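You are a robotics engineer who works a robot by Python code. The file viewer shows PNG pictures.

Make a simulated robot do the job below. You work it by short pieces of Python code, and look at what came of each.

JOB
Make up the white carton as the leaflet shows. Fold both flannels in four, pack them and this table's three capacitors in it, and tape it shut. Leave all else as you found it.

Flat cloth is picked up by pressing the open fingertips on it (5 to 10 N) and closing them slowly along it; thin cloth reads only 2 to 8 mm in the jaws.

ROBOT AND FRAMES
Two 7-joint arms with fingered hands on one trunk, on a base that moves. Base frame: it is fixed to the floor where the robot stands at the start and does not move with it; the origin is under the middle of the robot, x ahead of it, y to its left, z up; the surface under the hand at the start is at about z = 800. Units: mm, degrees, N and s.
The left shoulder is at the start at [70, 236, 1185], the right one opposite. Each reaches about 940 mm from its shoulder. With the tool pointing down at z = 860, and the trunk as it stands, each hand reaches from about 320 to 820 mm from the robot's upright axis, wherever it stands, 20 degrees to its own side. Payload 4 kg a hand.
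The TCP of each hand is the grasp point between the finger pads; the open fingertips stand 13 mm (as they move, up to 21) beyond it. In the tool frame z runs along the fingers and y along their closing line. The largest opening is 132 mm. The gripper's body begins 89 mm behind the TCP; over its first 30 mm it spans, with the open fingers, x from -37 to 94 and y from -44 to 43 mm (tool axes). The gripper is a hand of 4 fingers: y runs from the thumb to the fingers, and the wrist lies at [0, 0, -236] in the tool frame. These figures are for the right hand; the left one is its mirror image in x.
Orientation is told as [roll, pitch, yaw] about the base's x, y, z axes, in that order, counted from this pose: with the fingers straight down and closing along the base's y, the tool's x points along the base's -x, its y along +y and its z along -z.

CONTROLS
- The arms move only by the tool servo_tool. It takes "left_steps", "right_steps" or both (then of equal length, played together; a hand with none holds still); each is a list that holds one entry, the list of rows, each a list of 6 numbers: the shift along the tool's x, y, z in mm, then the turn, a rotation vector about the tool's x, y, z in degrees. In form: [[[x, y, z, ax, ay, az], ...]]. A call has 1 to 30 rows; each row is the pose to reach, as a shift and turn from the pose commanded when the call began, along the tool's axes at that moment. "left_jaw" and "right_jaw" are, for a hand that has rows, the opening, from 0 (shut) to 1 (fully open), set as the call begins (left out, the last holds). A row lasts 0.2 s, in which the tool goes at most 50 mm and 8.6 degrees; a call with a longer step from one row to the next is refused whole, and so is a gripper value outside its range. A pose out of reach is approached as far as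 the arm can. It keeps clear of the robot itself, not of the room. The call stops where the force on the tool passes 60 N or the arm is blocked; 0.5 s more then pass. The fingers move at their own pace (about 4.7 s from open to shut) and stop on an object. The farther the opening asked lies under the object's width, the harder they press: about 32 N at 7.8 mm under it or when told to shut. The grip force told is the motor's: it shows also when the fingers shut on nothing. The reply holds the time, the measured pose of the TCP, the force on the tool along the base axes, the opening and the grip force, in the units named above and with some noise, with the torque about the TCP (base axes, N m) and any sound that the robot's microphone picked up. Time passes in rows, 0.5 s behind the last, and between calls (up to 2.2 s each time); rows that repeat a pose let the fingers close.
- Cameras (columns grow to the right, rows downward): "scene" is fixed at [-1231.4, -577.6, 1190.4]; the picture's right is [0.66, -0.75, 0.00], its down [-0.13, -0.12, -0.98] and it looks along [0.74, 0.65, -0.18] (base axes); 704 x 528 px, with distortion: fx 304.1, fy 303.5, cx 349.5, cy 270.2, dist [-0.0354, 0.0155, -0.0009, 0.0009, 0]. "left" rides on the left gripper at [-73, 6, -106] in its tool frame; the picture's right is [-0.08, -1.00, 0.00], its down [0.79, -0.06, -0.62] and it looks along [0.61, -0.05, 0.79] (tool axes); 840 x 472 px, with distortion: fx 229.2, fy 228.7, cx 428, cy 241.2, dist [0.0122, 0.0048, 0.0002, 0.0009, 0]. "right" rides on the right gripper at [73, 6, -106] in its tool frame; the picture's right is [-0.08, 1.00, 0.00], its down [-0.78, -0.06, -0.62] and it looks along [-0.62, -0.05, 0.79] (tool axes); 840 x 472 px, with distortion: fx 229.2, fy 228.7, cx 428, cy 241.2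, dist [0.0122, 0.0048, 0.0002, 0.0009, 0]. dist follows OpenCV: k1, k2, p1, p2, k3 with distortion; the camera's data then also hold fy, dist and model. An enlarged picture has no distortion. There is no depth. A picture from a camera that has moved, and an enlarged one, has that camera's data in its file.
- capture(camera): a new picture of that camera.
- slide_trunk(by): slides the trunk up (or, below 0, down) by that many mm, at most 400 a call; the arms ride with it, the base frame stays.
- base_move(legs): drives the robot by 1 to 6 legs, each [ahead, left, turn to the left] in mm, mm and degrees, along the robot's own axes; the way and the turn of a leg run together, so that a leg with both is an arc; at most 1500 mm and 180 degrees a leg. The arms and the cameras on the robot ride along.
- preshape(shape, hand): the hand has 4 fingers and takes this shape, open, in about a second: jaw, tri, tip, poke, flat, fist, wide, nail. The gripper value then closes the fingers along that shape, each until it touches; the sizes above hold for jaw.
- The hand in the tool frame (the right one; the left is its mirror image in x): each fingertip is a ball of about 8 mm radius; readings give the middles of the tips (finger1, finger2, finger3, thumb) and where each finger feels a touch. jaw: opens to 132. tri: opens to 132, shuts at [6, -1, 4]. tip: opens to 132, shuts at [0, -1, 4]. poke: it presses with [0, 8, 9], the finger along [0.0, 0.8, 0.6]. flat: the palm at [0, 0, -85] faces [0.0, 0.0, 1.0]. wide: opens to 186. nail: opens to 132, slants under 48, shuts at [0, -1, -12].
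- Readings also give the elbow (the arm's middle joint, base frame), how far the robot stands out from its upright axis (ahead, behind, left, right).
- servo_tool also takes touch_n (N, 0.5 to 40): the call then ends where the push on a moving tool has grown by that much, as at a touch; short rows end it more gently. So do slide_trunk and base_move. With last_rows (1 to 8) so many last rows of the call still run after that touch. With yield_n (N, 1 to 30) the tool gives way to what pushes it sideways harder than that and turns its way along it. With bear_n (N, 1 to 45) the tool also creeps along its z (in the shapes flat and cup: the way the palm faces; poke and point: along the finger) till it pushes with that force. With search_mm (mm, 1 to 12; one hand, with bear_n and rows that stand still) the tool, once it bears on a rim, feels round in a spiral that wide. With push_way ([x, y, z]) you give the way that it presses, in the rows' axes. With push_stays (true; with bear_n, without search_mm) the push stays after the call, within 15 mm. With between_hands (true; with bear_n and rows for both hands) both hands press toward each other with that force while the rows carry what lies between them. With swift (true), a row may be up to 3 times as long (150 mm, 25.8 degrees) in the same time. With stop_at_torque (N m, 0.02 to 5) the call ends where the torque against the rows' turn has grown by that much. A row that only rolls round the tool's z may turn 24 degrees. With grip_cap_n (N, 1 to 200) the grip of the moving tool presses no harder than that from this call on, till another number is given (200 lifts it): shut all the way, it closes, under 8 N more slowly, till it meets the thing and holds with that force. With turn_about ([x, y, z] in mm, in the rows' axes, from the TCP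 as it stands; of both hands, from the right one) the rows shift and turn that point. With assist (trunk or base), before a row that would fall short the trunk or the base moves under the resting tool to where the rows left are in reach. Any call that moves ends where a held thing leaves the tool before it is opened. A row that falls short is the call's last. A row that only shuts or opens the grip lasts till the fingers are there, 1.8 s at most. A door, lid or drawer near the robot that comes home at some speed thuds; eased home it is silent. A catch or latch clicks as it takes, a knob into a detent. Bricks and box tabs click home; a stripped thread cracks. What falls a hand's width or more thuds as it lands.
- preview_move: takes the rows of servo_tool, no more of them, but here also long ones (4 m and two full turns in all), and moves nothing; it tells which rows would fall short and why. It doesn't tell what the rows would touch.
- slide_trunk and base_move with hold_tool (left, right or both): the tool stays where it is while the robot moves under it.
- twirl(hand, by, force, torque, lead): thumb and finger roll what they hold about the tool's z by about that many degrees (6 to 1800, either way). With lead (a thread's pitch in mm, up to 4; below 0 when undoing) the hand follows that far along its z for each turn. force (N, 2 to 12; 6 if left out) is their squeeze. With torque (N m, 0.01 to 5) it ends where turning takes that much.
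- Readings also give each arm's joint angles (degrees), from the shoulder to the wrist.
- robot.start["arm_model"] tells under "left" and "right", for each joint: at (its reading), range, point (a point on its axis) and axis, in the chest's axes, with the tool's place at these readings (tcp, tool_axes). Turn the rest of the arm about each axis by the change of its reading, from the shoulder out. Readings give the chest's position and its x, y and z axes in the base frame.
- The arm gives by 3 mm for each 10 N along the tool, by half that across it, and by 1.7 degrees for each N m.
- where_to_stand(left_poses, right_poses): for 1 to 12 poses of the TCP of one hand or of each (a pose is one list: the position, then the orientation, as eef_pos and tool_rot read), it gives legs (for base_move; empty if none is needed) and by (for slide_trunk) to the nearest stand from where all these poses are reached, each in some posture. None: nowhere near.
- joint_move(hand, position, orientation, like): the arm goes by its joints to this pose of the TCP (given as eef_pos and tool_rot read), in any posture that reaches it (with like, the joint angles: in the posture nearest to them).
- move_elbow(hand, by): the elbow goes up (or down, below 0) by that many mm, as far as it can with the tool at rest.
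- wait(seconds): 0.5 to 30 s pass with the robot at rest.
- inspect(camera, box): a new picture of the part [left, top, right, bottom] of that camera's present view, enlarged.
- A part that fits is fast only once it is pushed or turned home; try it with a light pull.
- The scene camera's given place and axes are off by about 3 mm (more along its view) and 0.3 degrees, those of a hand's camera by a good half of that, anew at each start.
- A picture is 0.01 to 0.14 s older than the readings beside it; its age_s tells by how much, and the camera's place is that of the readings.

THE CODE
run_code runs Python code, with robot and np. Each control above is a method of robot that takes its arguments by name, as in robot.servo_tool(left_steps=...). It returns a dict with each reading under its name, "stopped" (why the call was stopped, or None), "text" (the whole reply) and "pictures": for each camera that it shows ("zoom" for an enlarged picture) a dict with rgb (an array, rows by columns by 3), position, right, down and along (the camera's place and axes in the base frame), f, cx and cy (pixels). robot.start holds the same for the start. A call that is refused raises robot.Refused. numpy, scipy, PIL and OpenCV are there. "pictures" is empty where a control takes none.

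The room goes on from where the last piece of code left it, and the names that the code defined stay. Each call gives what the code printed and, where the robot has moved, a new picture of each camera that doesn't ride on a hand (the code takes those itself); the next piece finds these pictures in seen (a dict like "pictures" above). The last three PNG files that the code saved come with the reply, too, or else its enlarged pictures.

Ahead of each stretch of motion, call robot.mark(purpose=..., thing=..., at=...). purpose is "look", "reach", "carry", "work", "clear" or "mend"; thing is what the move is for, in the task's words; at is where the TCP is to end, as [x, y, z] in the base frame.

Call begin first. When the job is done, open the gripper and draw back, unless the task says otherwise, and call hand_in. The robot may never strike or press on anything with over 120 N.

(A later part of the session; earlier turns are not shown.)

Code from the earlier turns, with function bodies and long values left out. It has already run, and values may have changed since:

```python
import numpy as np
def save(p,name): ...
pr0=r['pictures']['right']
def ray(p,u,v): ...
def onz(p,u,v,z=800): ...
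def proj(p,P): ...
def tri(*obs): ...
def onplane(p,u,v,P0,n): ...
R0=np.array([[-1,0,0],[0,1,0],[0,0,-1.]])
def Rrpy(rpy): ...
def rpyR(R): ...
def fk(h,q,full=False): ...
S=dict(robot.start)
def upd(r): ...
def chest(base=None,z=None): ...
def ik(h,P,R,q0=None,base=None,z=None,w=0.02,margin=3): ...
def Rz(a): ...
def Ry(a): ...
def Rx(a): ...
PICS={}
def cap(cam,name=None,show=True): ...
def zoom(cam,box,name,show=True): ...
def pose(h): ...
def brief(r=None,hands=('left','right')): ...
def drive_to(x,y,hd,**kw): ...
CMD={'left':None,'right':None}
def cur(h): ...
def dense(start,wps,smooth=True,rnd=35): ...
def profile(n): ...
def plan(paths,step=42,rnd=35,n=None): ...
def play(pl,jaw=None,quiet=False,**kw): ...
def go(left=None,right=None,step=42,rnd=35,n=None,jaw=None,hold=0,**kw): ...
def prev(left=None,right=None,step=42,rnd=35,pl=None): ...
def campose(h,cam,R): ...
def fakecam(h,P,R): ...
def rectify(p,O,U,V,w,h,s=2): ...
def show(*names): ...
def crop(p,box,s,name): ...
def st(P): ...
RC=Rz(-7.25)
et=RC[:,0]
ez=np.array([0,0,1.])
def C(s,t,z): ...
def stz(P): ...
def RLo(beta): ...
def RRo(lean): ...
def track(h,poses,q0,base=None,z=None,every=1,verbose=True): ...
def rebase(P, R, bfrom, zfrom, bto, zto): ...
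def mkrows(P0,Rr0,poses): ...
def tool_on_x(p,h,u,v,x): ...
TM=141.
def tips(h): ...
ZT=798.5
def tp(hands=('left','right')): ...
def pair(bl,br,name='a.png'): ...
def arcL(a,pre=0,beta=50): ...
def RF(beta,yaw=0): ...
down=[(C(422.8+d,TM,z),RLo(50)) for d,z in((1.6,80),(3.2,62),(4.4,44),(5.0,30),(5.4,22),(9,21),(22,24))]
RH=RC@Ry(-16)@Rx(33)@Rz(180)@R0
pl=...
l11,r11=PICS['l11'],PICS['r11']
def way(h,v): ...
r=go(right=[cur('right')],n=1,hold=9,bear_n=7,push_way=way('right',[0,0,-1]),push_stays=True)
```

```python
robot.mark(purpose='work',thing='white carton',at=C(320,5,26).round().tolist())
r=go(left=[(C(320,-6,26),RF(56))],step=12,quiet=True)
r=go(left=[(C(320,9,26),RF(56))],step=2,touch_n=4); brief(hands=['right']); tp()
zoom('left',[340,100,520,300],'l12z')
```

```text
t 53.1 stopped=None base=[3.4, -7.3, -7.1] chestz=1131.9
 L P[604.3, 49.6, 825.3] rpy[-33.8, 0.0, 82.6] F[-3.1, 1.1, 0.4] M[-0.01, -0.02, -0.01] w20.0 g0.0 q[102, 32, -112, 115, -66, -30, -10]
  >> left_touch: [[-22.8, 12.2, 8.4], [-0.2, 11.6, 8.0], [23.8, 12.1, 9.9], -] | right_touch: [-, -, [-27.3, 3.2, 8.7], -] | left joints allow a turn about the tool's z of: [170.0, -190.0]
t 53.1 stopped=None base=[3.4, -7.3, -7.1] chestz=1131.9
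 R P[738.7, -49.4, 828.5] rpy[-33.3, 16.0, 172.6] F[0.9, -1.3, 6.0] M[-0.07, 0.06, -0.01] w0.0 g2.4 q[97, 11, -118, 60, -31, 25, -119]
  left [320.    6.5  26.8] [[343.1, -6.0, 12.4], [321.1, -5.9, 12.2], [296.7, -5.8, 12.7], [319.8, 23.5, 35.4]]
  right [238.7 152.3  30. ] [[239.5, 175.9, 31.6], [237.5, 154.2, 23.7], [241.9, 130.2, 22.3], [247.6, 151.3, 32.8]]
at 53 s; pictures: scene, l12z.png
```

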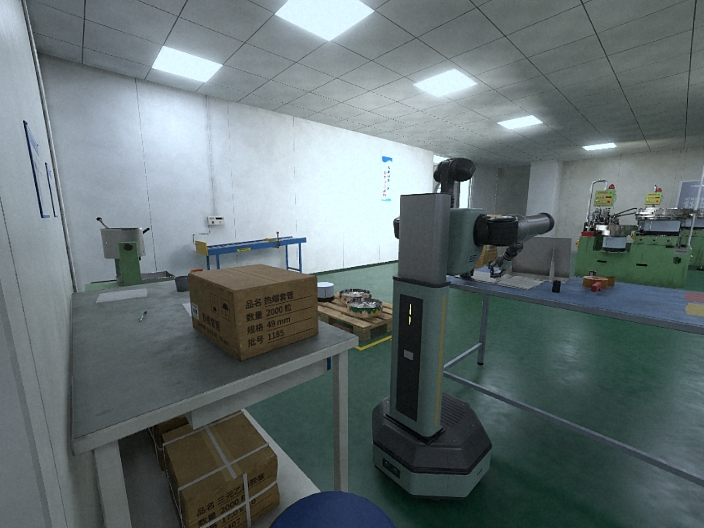

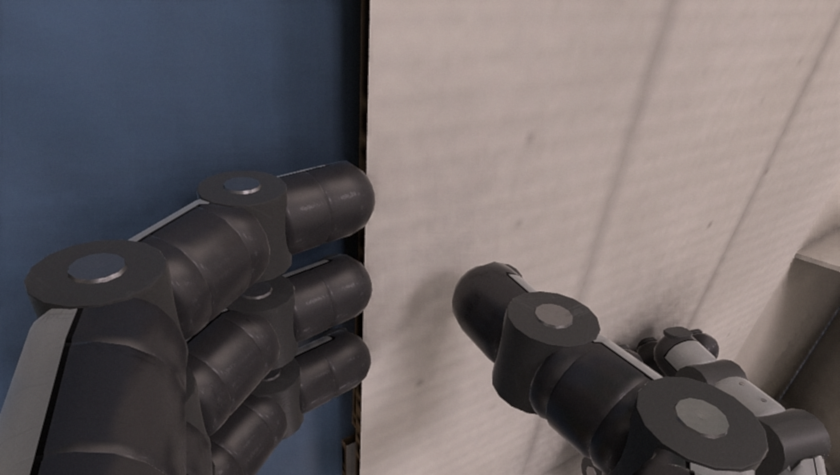

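```python
def flapL(phi,pre,beta=56,r=90): 
    a=np.radians(phi); return (C(320,9+r*(1-np.cos(a))+pre,26+r*np.sin(a)),RF(beta))
robot.mark(purpose='work',thing='white carton',at=flapL(30,1)[0].round().tolist())
r=play({'left':[flapL(a,1.2) for a in (0.5,3,6,10,14,18,22,26,30)]},touch_n=9); brief(hands=['right']); tp()
cap('left','l13'); cap('right','r13')
```

```text
t 55.6 stopped=None base=[3.5, -7.3, -7.1] chestz=1131.5
 L P[619.6, 47.8, 870.1] rpy[-33.9, 0.0, 82.6] F[-0.3, -0.1, -0.1] M[0.0, -0.05, 0.01] w19.2 g0.0 q[107, 32, -110, 114, -69, -24, -10]
  >> right_touch: [-, [-2.7, 5.9, 6.8], [-28.5, 3.5, 8.0], -] | left joints allow a turn about the tool's z of: [170.0, -180.0]
t 55.6 stopped=None base=[3.5, -7.3, -7.1] chestz=1131.5
 R P[739.0, -49.4, 827.9] rpy[-33.3, 16.1, 172.6] F[1.0, -1.1, 7.1] M[-0.07, 0.08, -0.03] w0.0 g2.7 q[97, 11, -118, 60, -31, 25, -119]
  left [320.1  21.9  71.6] [[343.5, 10.0, 57.4], [319.5, 10.6, 58.3], [296.3, 10.1, 58.0], [320.0, 38.8, 80.2]]
  right [238.8 152.6  29.4] [[239.6, 176.2, 31.1], [237.6, 154.5, 23.1], [242.7, 130.6, 23.1], [247.9, 151.9, 31.3]]
at 56 s; pictures: scene, l13.png, r13.png
```

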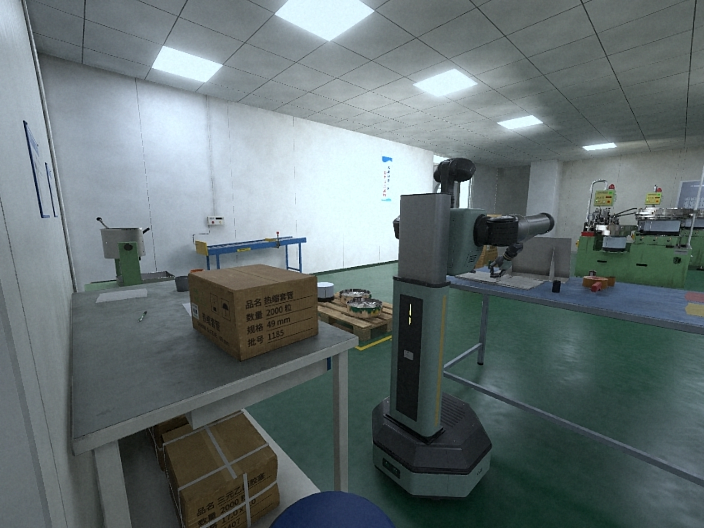

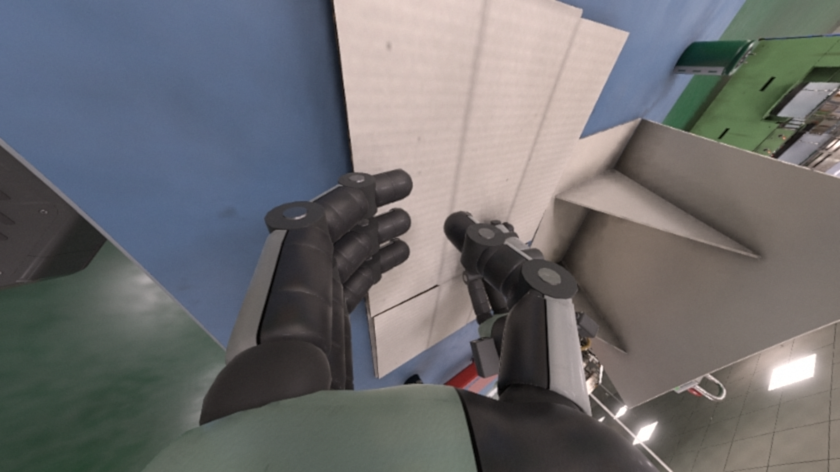

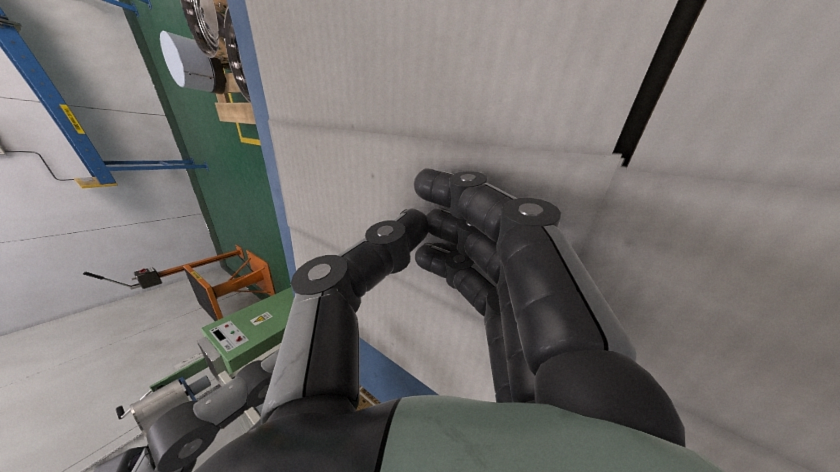

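```python
l13,r13=PICS['l13'],PICS['r13']
for n,p,u,v,z in[('edge',l13,334,0,813),('edge',l13,354,165,813),('slot',l13,372,317,813),('slot in',l13,439,286,813),('NR',l13,379,377,805),('Lfar',l13,582,10,813),('FL',l13,629,32,813),('slotfar',r13,618,154,813),('Lfar',r13,270,120,813),('Lnear',r13,288,225,813)]: print(n,stz(onz(p,u,v,z)))
zoom('left',[300,200,480,400],'l13z'); zoom('scene',[455,255,555,300],'sc')
```

```text
edge [409.4   3.2  14.5]
edge [338.    2.5  14.5]
slot [173.    1.6  14.5]
slot in [170.7  91.2  14.5]
NR [0.8 3.3 6.5]
Lfar [429.6 191.   14.5]
FL [425.3 280.2  14.5]
slotfar [166.2 196.8  14.5]
Lfar [424.6 200.   14.5]
Lnear [429.4  97.2  14.5]
at 56 s; pictures: l13z.png, sc.png
```

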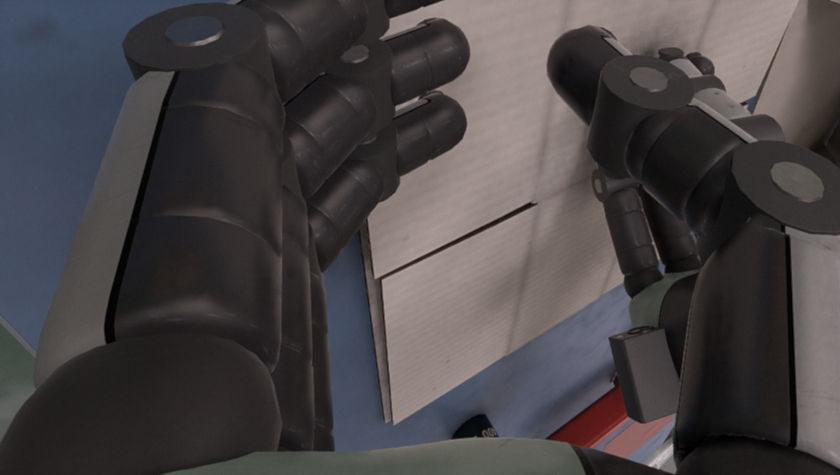

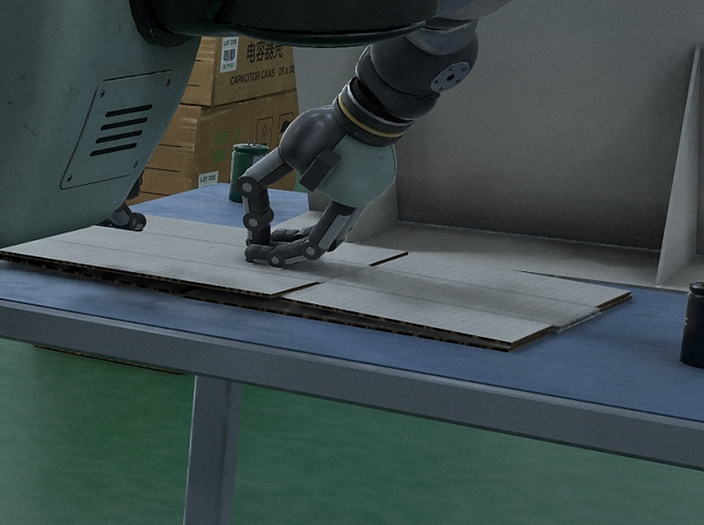

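```python
robot.mark(purpose='mend',thing='white carton',at=C(234,5,23).round().tolist())
r=go(left=[(C(300,-4,62),RF(56)),(C(240,-14,36),RF(56)),(C(234,-6,23.5),RF(56))],step=30,rnd=15)
r=go(right=[cur('right')],n=1,hold=4,bear_n=12,push_way=way('right',[0,0,-1]),push_stays=True)
robot.mark(purpose='work',thing='white carton',at=C(234,8,23).round().tolist())
r=go(left=[(C(234,12,23.5),RF(56))],step=2.5,touch_n=4.5); brief(hands=['right']); tp()
zoom('left',[340,100,520,300],'l12z')
```

```text
t 57.0 stopped=None base=[3.5, -7.3, -7.1] chestz=1132.0
 L P[581.0, -34.6, 822.7] rpy[-34.0, 0.0, 82.6] F[-0.1, 0.0, 0.0] M[0.0, -0.01, 0.01] w19.2 g0.0 q[104, 15, -114, 110, -69, -28, 4]
  >> right_touch: [-, [-3.6, 5.6, 7.6], [-27.4, 3.1, 8.7], -] | left joints allow a turn about the tool's z of: [190.0, -170.0]
t 58.3 stopped=None base=[3.5, -7.4, -7.1] chestz=1131.8
 R P[739.1, -50.0, 827.3] rpy[-33.4, 16.1, 172.6] F[0.1, -1.5, 11.8] M[-0.15, 0.16, -0.03] w0.0 g2.9 q[97, 11, -118, 59, -30, 25, -119]
  >> left_mean force: [-0.11, -0.05, -0.15] | right_mean force: [0.11, -1.33, 10.5] | right_touch: [-, [-3.4, 5.9, 7.6], [-28.3, 1.2, 7.1], -] | right joints allow a turn about the tool's z of: [360.0, -80.0]
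t 60.7 stopped=stopped in row 9 (left hand): the force on the tool changed by as much as was asked; the commanded pose now lies on the row's line, as far along as the tool got base=[3.4, -7.3, -7.1] chestz=1131.8
 L P[593.0, -36.0, 822.6] rpy[-34.0, 0.0, 82.6] F[-2.9, 0.2, -0.3] M[0.0, -0.05, 0.01] w19.2 g0.1 q[104, 16, -114, 108, -68, -27, 1]
  >> left_touch: [[-22.9, 11.3, 8.3], [1.1, 11.3, 7.6], [23.1, 11.2, 8.1], -] | right_touch: [-, [-2.8, 6.3, 8.2], [-25.1, 19.0, -4.4], -] | left joints allow a turn about the tool's z of: [190.0, -170.0] | stopped in row 9 (left hand): the force on the tool changed by as much as was asked; the commanded pose now lies on the row's line, as far along as the tool got
t 60.7 stopped=stopped in row 9 (left hand): the force on the tool changed by as much as was asked; the commanded pose now lies on the row's line, as far along as the tool got base=[3.4, -7.3, -7.1] chestz=1131.8
 R P[739.1, -50.0, 827.2] rpy[-33.3, 16.1, 172.6] F[0.2, -1.7, 11.6] M[-0.17, 0.13, -0.04] w0.0 g2.8 q[97, 10, -118, 59, -30, 25, -119]
  left [233.6   6.1  24.1] [[257.0, -6.2, 9.6], [234.5, -6.6, 10.2], [210.2, -6.8, 10.0], [233.5, 23.0, 32.8]]
  right [238.2 152.8  28.7] [[239.0, 176.3, 30.4], [236.8, 154.4, 23.4], [242.7, 129.8, 24.0], [248.0, 151.3, 33.1]]
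at 61 s; pictures: scene, l12z.png
```

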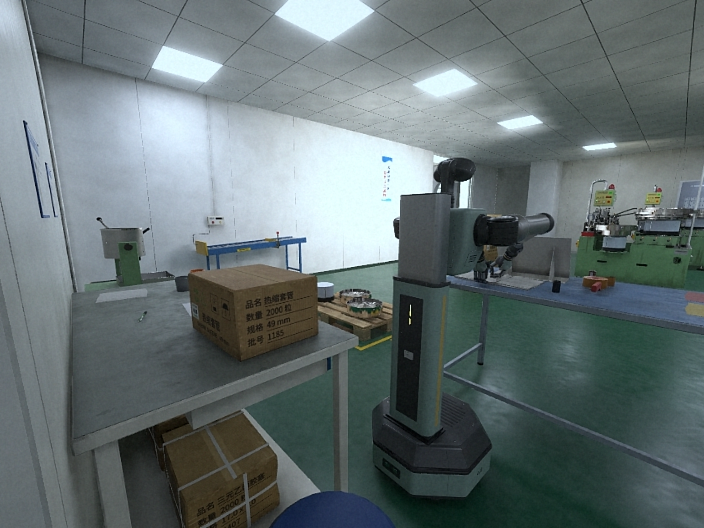

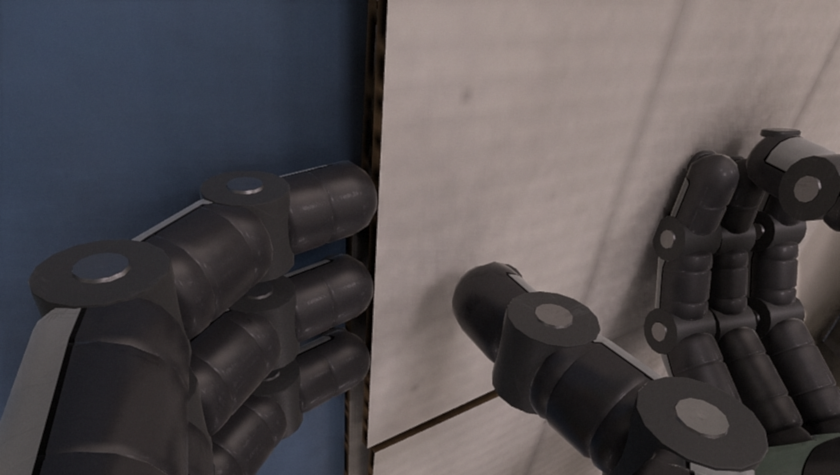

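```python
CMD['left']=None
p0=stz(pose('left')[0])
def fl(phi,beta=56,r=90,s=None):
    a=np.radians(phi); return (C(p0[0] if s is None else s,p0[1]+r*(1-np.cos(a)),p0[2]+r*np.sin(a)),RF(beta))
robot.mark(purpose='work',thing='white carton',at=fl(14)[0].round().tolist())
r=play({'left':[fl(a) for a in (0,0,0,1,3,5,7.5,10,12,14)]},bear_n=6,push_way=way('left',et)); brief(hands=['right']); tp()
zoom('left',[300,100,520,400],'l12z'); zoom('scene',[455,255,555,300],'sc')
```

```text
t 63.2 stopped=None base=[3.5, -7.4, -7.1] chestz=1131.8
 L P[595.5, -36.7, 843.6] rpy[-33.7, 0.0, 82.5] F[-4.8, 0.8, -1.6] M[0.0, 0.05, 0.05] w18.4 g0.1 q[106, 16, -112, 108, -69, -25, 1]
  >> left_touch: [[-21.4, 17.2, 14.9], [1.5, 17.7, 15.0], -, -] | right_touch: [-, [-3.3, 5.9, 7.2], [-25.3, 19.5, -4.4], -] | left joints allow a turn about the tool's z of: [190.0, -170.0]
t 63.2 stopped=None base=[3.5, -7.4, -7.1] chestz=1131.8
 R P[739.7, -49.9, 826.9] rpy[-33.3, 16.2, 172.6] F[1.3, -2.4, 12.3] M[-0.15, 0.16, 0.0] w0.0 g3.2 q[97, 10, -118, 59, -30, 25, -119]
  left [233.3   8.6  45.1] [[256.2, -2.4, 30.4], [233.9, -3.1, 30.3], [210.7, -3.1, 31.5], [233.1, 25.6, 53.7]]
  right [238.4 153.3  28.4] [[239.1, 176.9, 30.1], [237.0, 155.0, 23.1], [242.9, 130.4, 23.7], [248.8, 152.0, 33.5]]
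at 63 s; pictures: scene, l12z.png, sc.png
```

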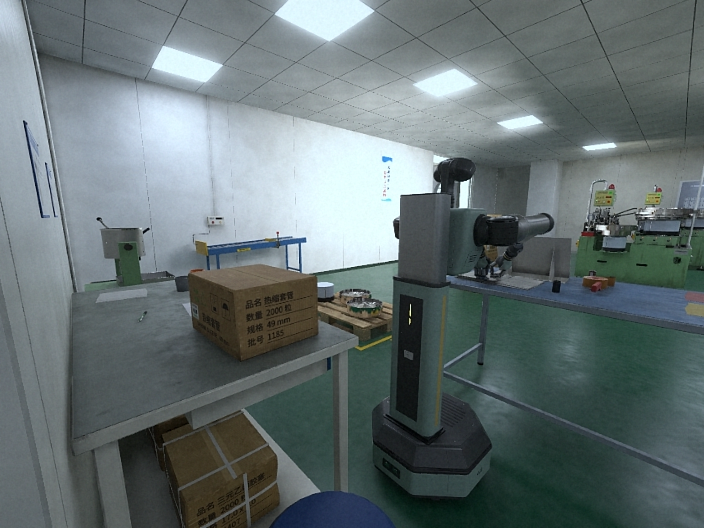

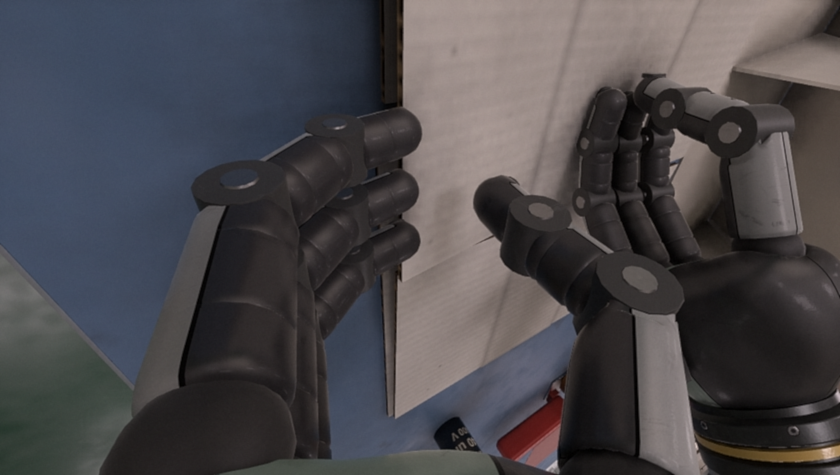

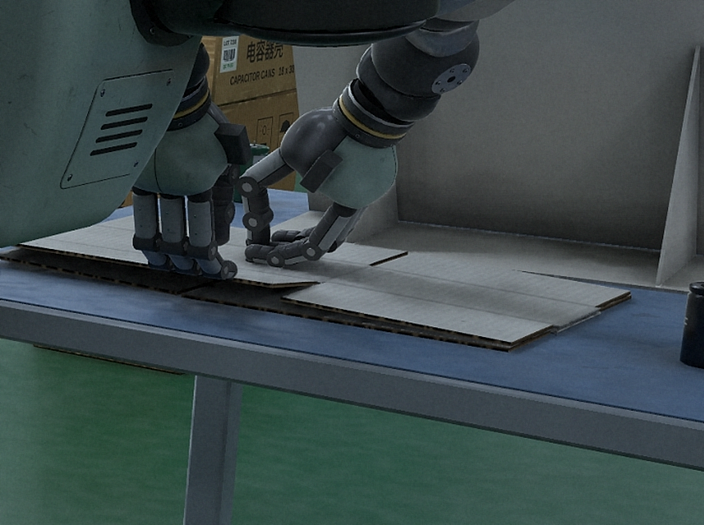

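```python
def tool_pt(p,P,R,u,v,x):
    X=onplane(p,u,v,P+R@[x,0,0],R[:,0]); return R.T@(X-P)
P0_,R0_=np.array(robot.start['right_eef_pos']),Rrpy(robot.start['right_tool_rot'])
for n,u,v,x in [('DIP',604,177,33),('PIP',630,220,34),('tDIP',281,241,10),('tPIP',273,288,12)]: print(n,tool_pt(pr0,P0_,R0_,u,v,x))
Pl_,Rl_=pose('left')
for n,u,v,x in [('DIP',355,179,-33),('PIP',294,213,-34),('tDIP',486,233,-10),('tPIP',548,276,-12)]: print('w19',n,tool_pt(PICS['l13'],np.array([619.6,47.8,870.1]),Rrpy([-33.9,0,82.6]),u,v,x))
def hand_spheres(h,P,R,w):
    sg=1 if h=='right' else -1; k=w/132
    out=[((0,0,-112),44),((-46*sg,0,-108),17),((-46*sg,0,-128),15),((73*sg,6,-112),18),((80*sg,6,-130),18),((52*sg,6,-130),13),((0,0,-160),35),((0,0,-198),37),((0,0,-236),46)]
    f=[np.array([8+66*k,5]),np.array([24+45*k,-12-6*k]),np.array([37+22*k,-45-6*k]),np.array([26,-92])]
    t=[np.array([-10-66*k,4]),np.array([-22-46*k,-15-5*k]),np.array([-40-20*k,-44-5*k]),np.array([-28,-92])]
    for xs,ch in(((-23,0,23),f),((0,),t)):
        for x in xs:
            out.append(((x,*ch[0]),8.5))
            for a,b in zip(ch[:-1],ch[1:]):
                for u in((.5,1) if np.linalg.norm(a-b)<40 else (.33,.66,1)): out.append(((x,*(a+(b-a)*u)),10.5))
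    c=np.array([o[0] for o in out],float)@R.T+P; return c,np.array([o[1] for o in out],float)
def hgap(L,R_,wl,wr):
    a,ra=hand_spheres('left',*L,wl); b,rb=hand_spheres('right',*R_,wr)
    return (np.linalg.norm(a[:,None]-b[None],axis=2)-ra[:,None]-rb[None]).min()
p0=stz(pose('left')[0])
def fl(phi,beta=56,r=90,ds=0):
    a=np.radians(phi); a0=np.radians(6.5); return (C(p0[0]+ds,p0[1]+r*(np.cos(a0)-np.cos(a)),p0[2]+r*(np.sin(a)-np.sin(a0))),RF(beta))
for a in(6.5,20,30,40,50,60): print(a,round(hgap(fl(a),pose('right'),19,0),1))
```

```text
DIP [ 33.   70.6 -21.1]
PIP [ 34.   59.3 -52. ]
tDIP [ 10.  -72.5 -18. ]
tPIP [ 12.  -57.6 -50.5]
w19 DIP [-33.   32.1 -18.1]
w19 PIP [-34.   42.6 -47.7]
w19 tDIP [-10.  -27.5 -17.4]
w19 tPIP [-12.  -45.1 -46.1]
6.5 56.0
20 50.2
30 44.2
40 39.2
50 34.8
60 26.7
at 63 s; pictures: none, as the robot has not moved
```

```python
CMD['left']=None
robot.mark(purpose='work',thing='white carton',at=fl(45)[0].round().tolist())
r=play({'left':[fl(a) for a in (8,10.5,13,16,19,22,25,28,31,34,37,40,43,45)]},bear_n=5,push_way=way('left',et*np.cos(np.radians(20))-ez*np.sin(np.radians(20)))); brief(hands=['right']); tp()
zoom('left',[300,100,520,400],'l12z'); zoom('scene',[455,245,555,300],'sc')
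```

```text
t 66.4 stopped=None base=[3.5, -7.4, -7.1] chestz=1131.8
 L P[640.0, -42.0, 891.8] rpy[-34.3, -0.1, 83.1] F[-0.5, -0.1, -0.5] M[0.0, -0.12, 0.02] w19.2 g0.1 q[109, 16, -109, 100, -70, -19, -6]
  >> right_touch: [-, [-3.3, 6.6, 7.7], [-24.1, 19.5, -4.1], -] | left joints allow a turn about the tool's z of: [180.0, -180.0]
t 66.4 stopped=None base=[3.5, -7.4, -7.1] chestz=1131.8
 R P[739.7, -49.8, 826.8] rpy[-33.3, 16.2, 172.6] F[1.4, -2.1, 12.4] M[-0.15, 0.17, 0.01] w0.0 g3.6 q[97, 10, -118, 59, -30, 25, -119]
  left [233.6  53.4  93.3] [[256.6, 42.4, 79.5], [233.1, 42.5, 79.5], [211.0, 42.1, 79.5], [233.6, 70.4, 102.1]]
  right [238.5 153.3  28.3] [[239.2, 176.9, 30.0], [237.1, 155.0, 23.0], [243.0, 130.3, 23.6], [248.9, 152.0, 33.4]]
at 66 s; pictures: scene, l12z.png, sc.png
```

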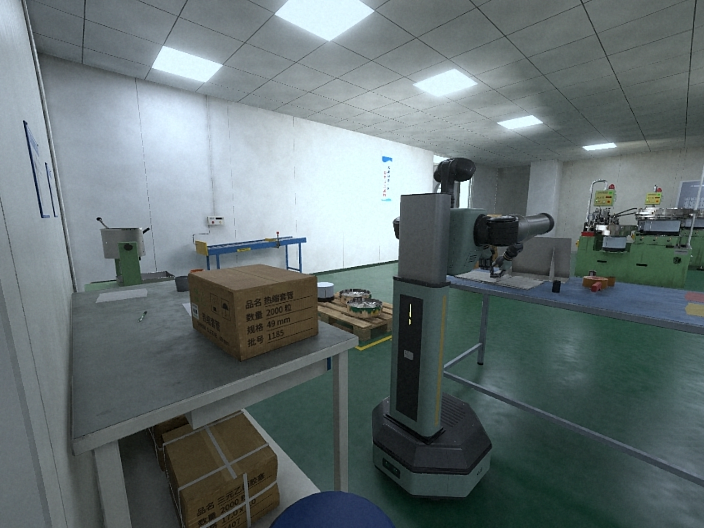

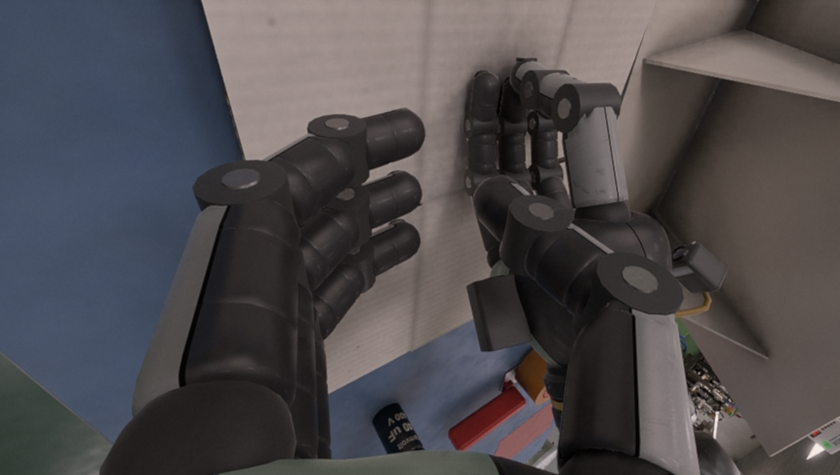

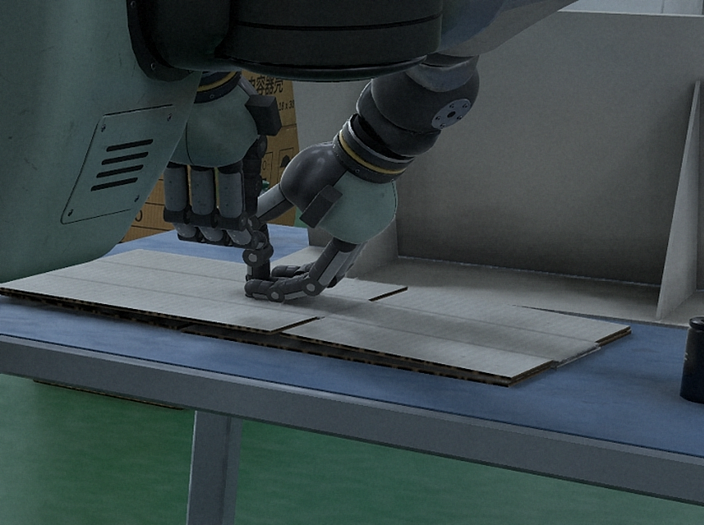

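```python
CMD['left']=CMD['right']=None
pl=plan({'left':[(C(300,45,100),RF(56)),(C(400,65,85),RC@Rz(45)@Rx(-25)@Ry(-25)@R0),(C(462,TM-60,55),RLo(50))],
         'right':[(C(225,150,70),RH),(C(20,TM-30,85),RRo(35)),(C(-15,TM-60,85),RRo(35))]})
prev(pl=pl)
print([round(hgap(a,b,19,3)) for a,b in zip(pl['left'],pl['right'])])
cp=C(-121,69,0)
def gap_cyl(h,P,R,w,c=cp,r=19,top=63):
    a,ra=hand_spheres(h,P,R,w); d=np.maximum(np.linalg.norm(a[:,:2]-c[:2],axis=1)-r,0); dz=np.maximum(a[:,2]-(c[2]+top),0)
    return (np.hypot(d,dz)-ra).min()
print([round(gap_cyl('right',*b,7)) for b in pl['right']], gap_cyl('right',C(-30,TM,20),RRo(35),7), gap_cyl('right',C(-45,TM,28),RRo(56),7))
```

```text
every row is in reach
left fingertips at the last pose, as now bent (base frame): [[721.0, 188.0, 838.0], [698.0, 191.0, 838.0], [675.0, 194.0, 838.0], [695.0, 165.0, 863.0]]
right fingertips at the last pose, as now bent (base frame): [[658.0, -292.0, 872.0], [635.0, -291.0, 872.0], [612.0, -284.0, 879.0], [636.0, -280.0, 882.0]]
[39, 58, 84, 106, 130, 156, 183, 212, 239, 264, 290, 315, 339, 363, 386, 408, 424, 431]
[219, 224, 226, 222, 212, 196, 181, 166, 152, 138, 124, 108, 91, 75, 60, 48, 41, 38] 24.542394275370405 10.407014232280712
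at 66 s; pictures: scene
```

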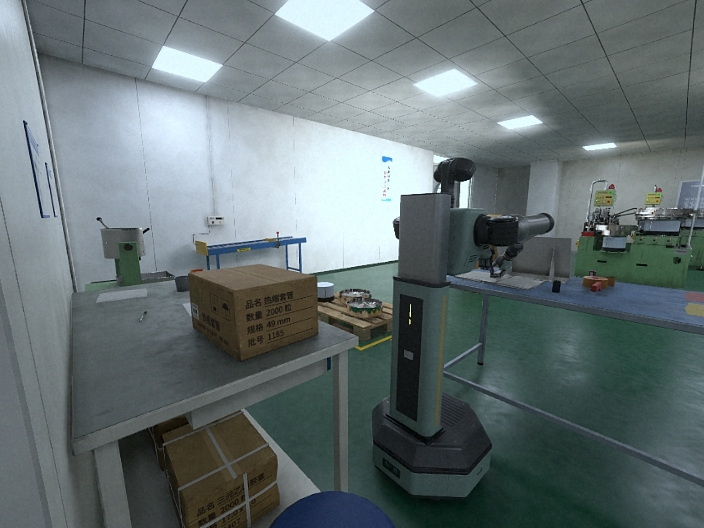

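```python
pl=plan({'left':[(C(300,45,100),RF(56)),(C(410,65,85),RC@Rz(45)@Rx(-25)@Ry(-25)@R0),(C(478,TM-60,55),RLo(50))],
         'right':[(C(225,150,70),RH),(C(20,TM-30,85),RRo(35)),(C(-15,TM-60,85),RRo(35))]})
robot.mark(purpose='mend',thing='white carton',at=C(478,TM,55).round().tolist())
r=play(pl,jaw={'left':0.05,'right':0.05})
r=upd(robot.base_move(legs=[[60,0,0]])); CMD['left']=CMD['right']=None; brief(r); tp()
l14=cap('left','l14'); r14=cap('right','r14')
```

```text
t 70.3 stopped=None base=[3.5, -7.3, -7.1] chestz=1130.8
 L P[699.6, 197.1, 852.9] rpy[-40.4, -0.1, -7.3] F[-0.1, -0.1, -0.2] M[-0.01, -0.01, 0.02] w6.4 g0.1 q[105, 40, -132, 59, -38, 62, -139]
 R P[635.1, -290.9, 877.5] rpy[-34.9, 0.1, 172.8] F[-0.1, 0.5, -0.3] M[-0.03, 0.0, -0.01] w6.4 g0.1 q[110, 37, -128, 70, -42, 50, -130]
  >> left joints allow a turn about the tool's z of: [50.0, -350.0] | right joints allow a turn about the tool's z of: [330.0, -60.0]
t 72.0 stopped=None base=[61.6, -11.8, -7.3] chestz=1130.7
 L P[758.0, 190.1, 852.8] rpy[-40.0, 0.0, -7.2] F[-0.1, -0.2, -0.1] M[0.0, -0.02, 0.01] w6.4 g0.0 q[105, 40, -132, 59, -38, 61, -139]
 R P[693.7, -298.0, 877.8] rpy[-34.8, -0.1, 172.9] F[-0.3, 0.4, -0.2] M[-0.05, -0.02, -0.04] w6.4 g0.0 q[110, 36, -128, 70, -42, 50, -130]
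  left [478.7 141.2  54.3] [[484.2, 163.9, 42.9], [483.9, 141.2, 44.0], [483.9, 118.3, 43.3], [467.1, 140.7, 60.5]]
  right [-13.6 139.   79.3] [[-19.6, 161.6, 68.3], [-19.8, 139.1, 67.8], [-19.6, 115.6, 69.9], [-1.2, 138.7, 84.4]]
at 72 s; pictures: scene, l14.png, r14.png
```

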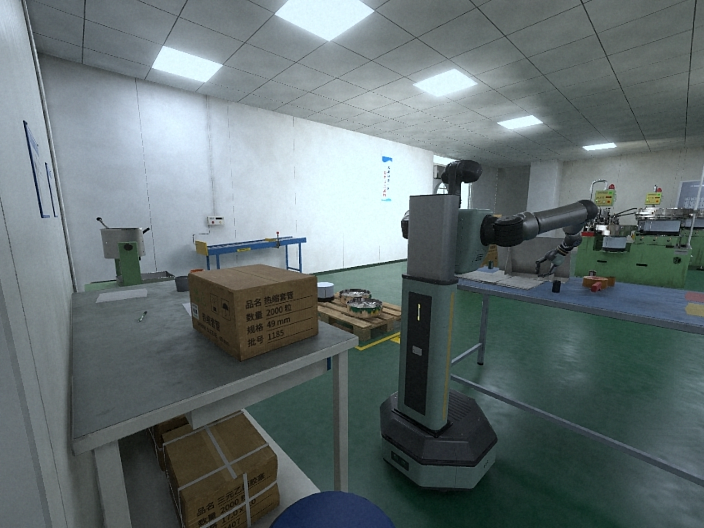

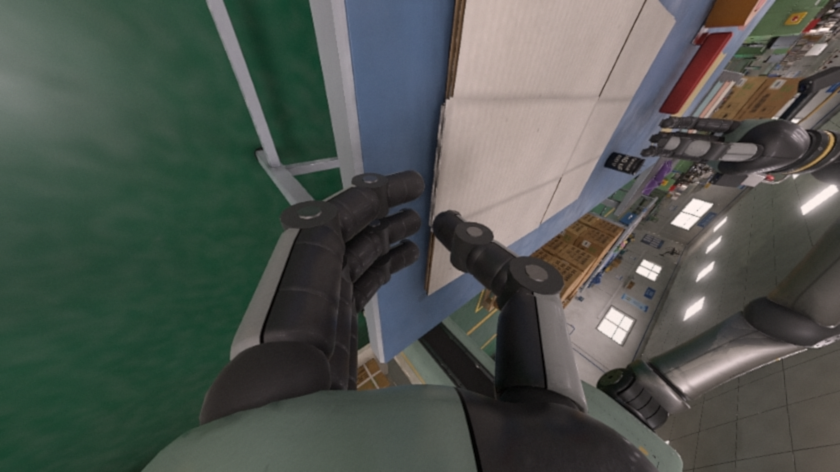

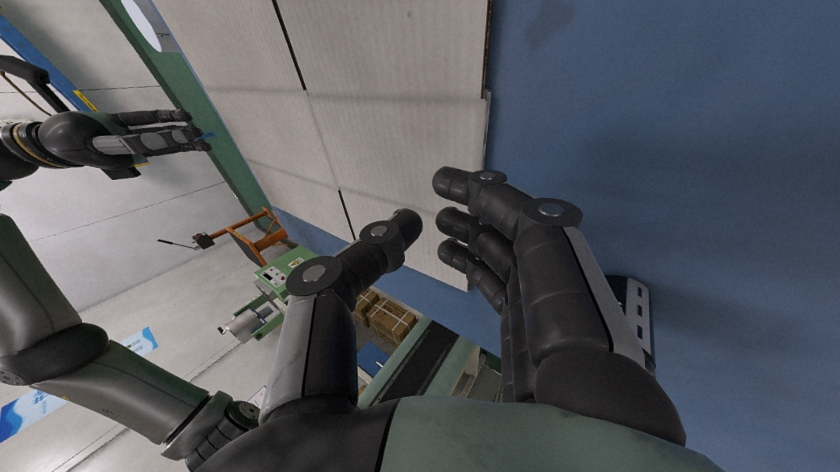

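```python
print(stz(onz(l14,445,99,ZT+14)),stz(onz(l14,429,294,ZT+13)),stz(onz(r14,490,91,ZT+3)),stz(onz(r14,467,292,ZT+6)))
robot.mark(purpose='work',thing='white carton',at=C(5,TM,19).round().tolist())
r=go(left=[(C(476,TM,30),RLo(50)),(C(470,TM,21.5),RLo(50))],right=[(C(-28,TM,50),RRo(35)),(C(-30,TM,24),RRo(35)),(C(-22,TM,20.5),RRo(35))],step=20,rnd=8,quiet=True)
r=go(left=[(C(452,TM,21),RLo(50))],right=[(C(8,TM,20),RRo(35))],step=5,touch_n=8); tp()
pair([330,130,570,270],[290,130,530,270])
```

```text
[435.9 196.5  14. ] [427.2   2.7  13. ] [-12.5 193.3   3. ] [-4.8 -2.3  6. ]
t 75.3 stopped=None base=[61.5, -11.8, -7.3] chestz=1130.7
 L P[754.4, 163.6, 819.6] rpy[-40.1, 0.1, -7.2] F[0.2, 0.4, -0.3] M[-0.04, 0.02, 0.01] w6.4 g0.1 q[101, 39, -130, 61, -36, 57, -137]
 R P[699.0, -277.0, 818.5] rpy[-34.7, -0.2, 173.0] F[-0.5, -0.5, 0.0] M[-0.04, -0.06, -0.04] w7.2 g0.0 q[102, 34, -126, 68, -38, 46, -129]
  >> right_touch: [-, [-0.1, 8.3, 10.9], -, -] | left joints allow a turn about the tool's z of: [50.0, -350.0] | right joints allow a turn about the tool's z of: [330.0, -60.0]
  left [452.  141.   21.1] [[457.5, 163.7, 9.7], [457.2, 141.0, 10.8], [457.1, 118.1, 10.2], [440.4, 140.5, 27.3]]
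  right [  7.9 141.6  20. ] [[1.0, 164.8, 9.4], [1.6, 140.8, 10.0], [1.8, 118.2, 10.7], [20.4, 141.3, 25.1]]
at 75 s; pictures: scene, a.png
```

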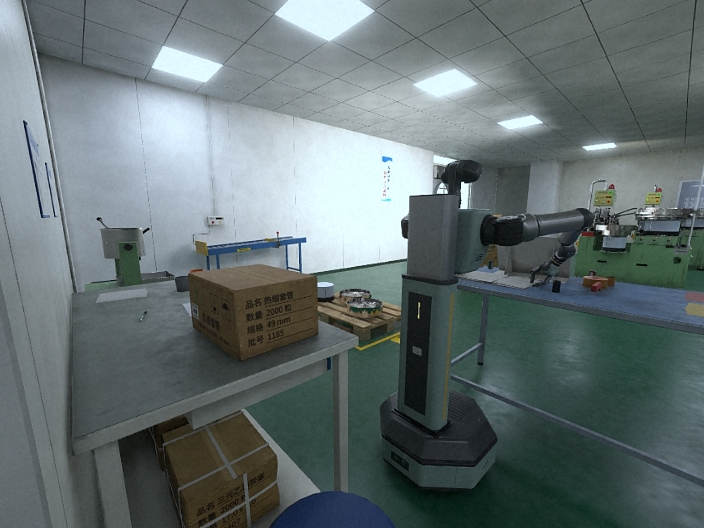

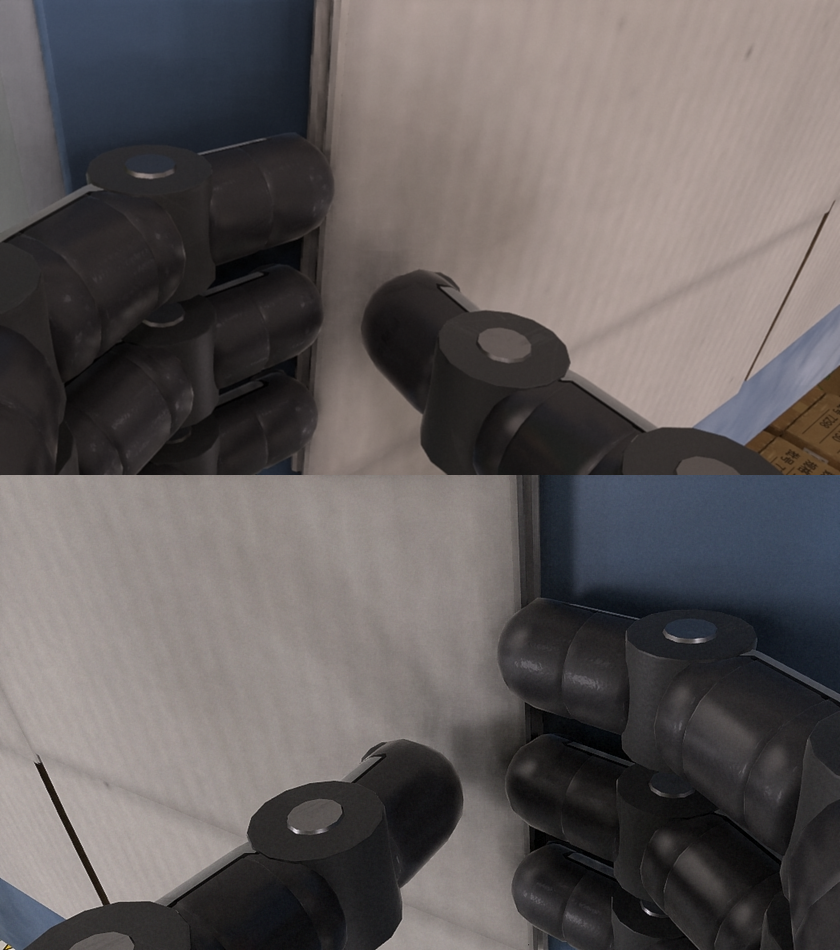

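```python
SR=7.4
def LP(d,h,beta=50):
    # left TCP for a fold-to-fold distance d with the left fold h above its start
    dz=5+h; return (C(SR+np.sqrt(d*d-dz*dz)+2.0,TM,20+h),RLo(beta))
robot.mark(purpose='work',thing='white carton',at=LP(424,80)[0].round().tolist())
r=go(left=[LP(435,0)],right=[(C(8,TM,16.5),RRo(35))],step=4,quiet=True)
r=play({'left':[LP(d,h) for d,h in((433.5,2),(433,8),(433,18),(432.5,30),(432,44),(431,58),(430,70),(429,78),(428,80),(428,80),(428,80))]}); brief(hands=['right']); tp()
zoom('scene',[470,262,536,298],'sc1')
pair([330,130,570,270],[290,130,530,270])
```

```text
t 78.8 stopped=None base=[61.5, -11.8, -7.3] chestz=1130.7
 L P[752.1, 144.3, 898.6] rpy[-39.7, 0.1, -6.9] F[0.2, 7.4, 0.1] M[0.09, -0.1, 0.04] w5.6 g0.1 q[110, 39, -129, 66, -42, 58, -134]
  >> left_mean force: [0.11, 7.86, 0.28] | left_touch: [[-23.1, 8.4, 10.9], [0.7, 7.8, 12.4], [22.9, 9.2, 11.7], -] | right_mean force: [-1.03, -7.3, 8.08] | right_touch: [[22.4, 7.6, 9.7], [-0.3, 8.1, 9.9], [-22.4, 11.0, 10.8], [-2.7, -14.5, 13.9]] | left joints allow a turn about the tool's z of: [50.0, -330.0]
t 78.8 stopped=None base=[61.5, -11.8, -7.3] chestz=1130.7
 R P[699.1, -280.0, 819.0] rpy[-35.3, 0.1, 172.5] F[-1.0, -7.5, 8.1] M[0.06, 0.01, 0.0] w7.6 g0.1 q[102, 35, -126, 68, -37, 46, -129]
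  left [432.6 141.1 100.1] [[437.4, 163.6, 88.8], [437.7, 141.1, 88.4], [436.6, 118.5, 88.9], [420.9, 140.7, 106.3]]
  right [  5.  142.1  20.5] [[-2.0, 165.2, 10.4], [-2.0, 142.9, 9.3], [-1.0, 119.2, 8.8], [17.3, 141.9, 25.7]]
at 79 s; pictures: scene, sc1.png, a.png
```

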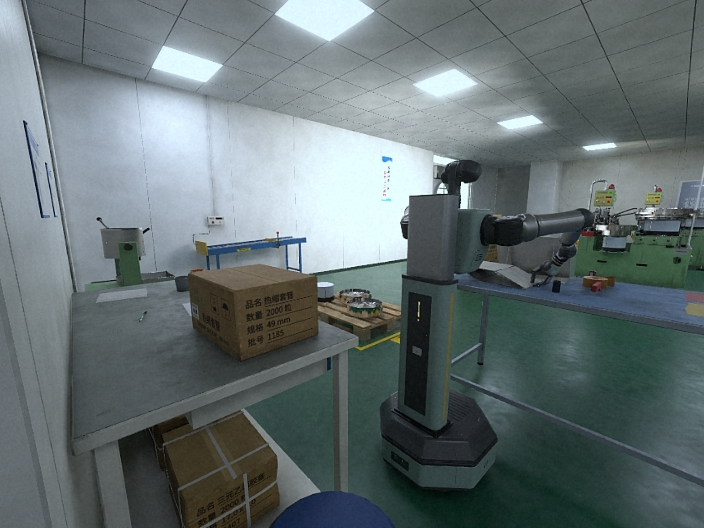

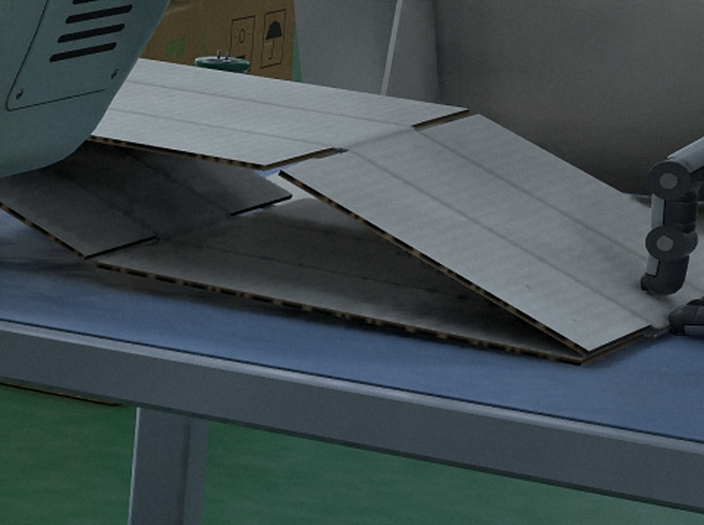

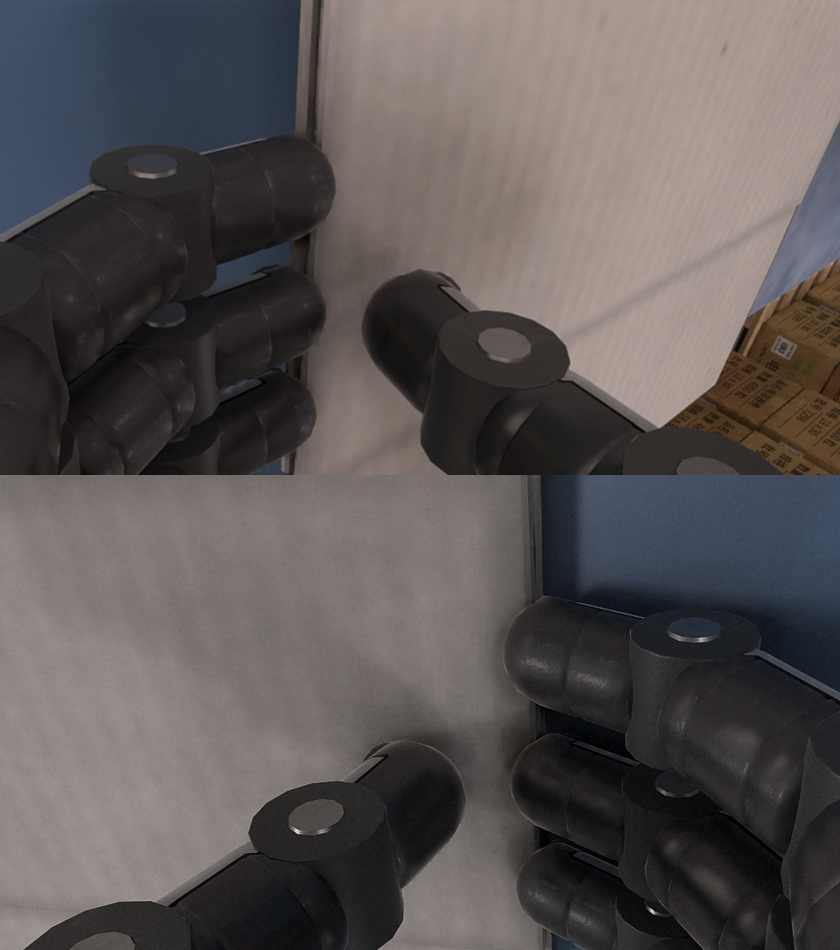

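```python
Lc,Wc=256.5,182.; H0=np.array([7.5,3.3])
def right_block(theta,lean,inter=1.5,down=1.5):
    l=np.radians(lean); th=np.radians(theta)
    circ=[((10.7,5.5),8),((25,-12),10),((38,-45),10.5),((-12.5,4),8),((-14.5,13.4),0.5),((10.2,14.9),0.5),((-24,-16),10),((-42,-45),11),((0,-112),45)]
    pts=np.array([[-y*np.cos(l)+z*np.sin(l),-y*np.sin(l)-z*np.cos(l),r] for (y,z),r in circ])
    z0=(pts[:,2]-pts[:,1]).max()-down
    n=np.array([-np.sin(th),np.cos(th)]); u=np.array([np.cos(th),np.sin(th)]); best=1e9
    for s_,h_,r in pts:
        hh=h_+z0+down-H0[1]
        ss=(hh*n[1]-(3.1+r))/np.sin(th)     # centre's s from the hinge when tangent to the wall
        if ss*u[0]+hh*u[1]<0:               # touches the wall's end instead
            c=3.1*n; dd=r*r-(hh-c[1])**2; ss=c[0]-np.sqrt(dd) if dd>0 else 1e9
        best=min(best,ss-s_)
    return (C(H0[0]+best+inter,TM,z0),RRo(lean))
def left_arc(theta,beta,lift=4):
    th=np.radians(theta); H2=H0+[Lc+Wc*np.cos(th),Wc*np.sin(th)+lift]
    g=np.radians(28); F=H2+9.0*np.array([np.cos(g),np.sin(g)])-[3.5,0]
    l=np.radians(90-beta); off=np.array([11*np.cos(l)-5.5*np.sin(l),-11*np.sin(l)-5.5*np.cos(l)])
    T=F-off; return (C(T[0],TM,T[1]),RLo(beta))
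lean_of=lambda a: np.interp(a,[21,45,90,125],[35,45,52,62])
for a in (21,25,30,40,50,60,75,90,100,110,120):
    rb=right_block(a,lean_of(a)); print(a,stz(left_arc(a,50,8 if a==21 else 4)[0]),stz(rb[0]),round(gap_cyl('right',*rb,7)))
print(stz(CMD['left'][0]),stz(CMD['right'][0]))
```

```text
21 [433.5 141.   92. ] [  5.7 141.   17.1] 44
25 [428.5 141.   99.7] [  5.2 141.   17.3] 42
30 [421.2 141.  113.8] [  4.6 141.   17.5] 39
40 [403.  141.  139.8] [  2.8 141.   17.8] 33
50 [380.5 141.  162.2] [ -0.9 141.   18. ] 26
60 [354.6 141.  180.4] [ -4.1 141.   18.7] 22
75 [310.7 141.  198.6] [ -8.9 141.   19.8] 17
90 [263.6 141.  204.8] [-14.1 141.   20.8] 12
100 [232. 141. 202.] [-18.3 141.   22. ] 7
110 [201.3 141.  193.8] [-23.7 141.   23.2] 2
120 [172.6 141.  180.4] [-35.6 141.   24.4] 0
[428.9 141.  100. ] [  8.  141.   16.5]
at 79 s; pictures: none, as the robot has not moved
```

```python
def open_poses(a):
    global H0
    H0=np.array([np.interp(a,[22,45,90],[7.5,12,42]),3.3])
    return left_arc(a,np.interp(a,[22,90],[50,54]),np.interp(a,[22,45],[13,5])),right_block(a,lean_of(a))
A=[24,27,31,35,40,45,50,56,62,68,74,80,86,91,95,98,100,100,100]
ps_=[open_poses(a) for a in A]
pl={'left':[p[0] for p in ps_],'right':[p[1] for p in ps_]}
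print(min(gap_cyl('right',*b,7) for b in pl['right']),stz(pl['left'][0][0]))
prev(pl=pl)
robot.mark(purpose='work',thing='white carton',at=pl['left'][-1][0].round().tolist())
r=play(pl); tp()
zoom('scene',[455,215,595,305],'sc1'); cap('left','l15'); cap('right','r15')
```

```text
24.80617837896161 [430.2 141.  105.1]
every row is in reach
left fingertips at the last pose, as now bent (base frame): [[754.0, -19.0, 991.0], [732.0, -16.0, 991.0], [709.0, -13.0, 990.0], [729.0, -34.0, 1007.0]]
right fingertips at the last pose, as now bent (base frame): [[722.0, -274.0, 807.0], [699.0, -271.0, 807.0], [677.0, -267.0, 807.0], [701.0, -258.0, 829.0]]
t 83.1 stopped=None base=[61.5, -11.7, -7.3] chestz=1130.9
 L P[730.9, -21.5, 1002.0] rpy[-36.3, 0.0, -7.3] F[-0.2, 1.3, 0.2] M[0.03, -0.04, 0.02] w6.4 g0.0 q[117, 26, -118, 70, -47, 51, -116]
 R P[700.4, -268.5, 824.2] rpy[-54.6, 0.1, 172.7] F[-1.2, 1.1, 8.9] M[-0.27, 0.05, -0.08] w6.8 g0.0 q[91, 40, -117, 63, -27, 58, -129]
  >> left_mean force: [-0.27, 1.26, 0.18] | left_touch: [-, -, [23.1, 10.3, 15.3], -] | right_mean force: [-1.34, 0.41, 8.57] | right_touch: [[22.8, 34.7, -3.6], [0.3, 33.9, -3.7], [-22.5, 33.6, -4.5], [-0.1, -20.8, 10.6]] | left joints allow a turn about the tool's z of: [80.0, -310.0] | right joints allow a turn about the tool's z of: [350.0, -80.0]
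  left [265.4 141.  203.5] [[270.7, 163.5, 192.5], [271.2, 141.0, 192.2], [271.9, 118.1, 190.9], [253.4, 140.5, 209.0]]
  right [ 16.5 141.9  25.7] [[13.4, 164.8, 13.2], [14.6, 141.8, 14.8], [14.5, 119.2, 14.6], [27.2, 142.5, 34.2]]
at 83 s; pictures: scene, sc1.png, l15.png, r15.png
```

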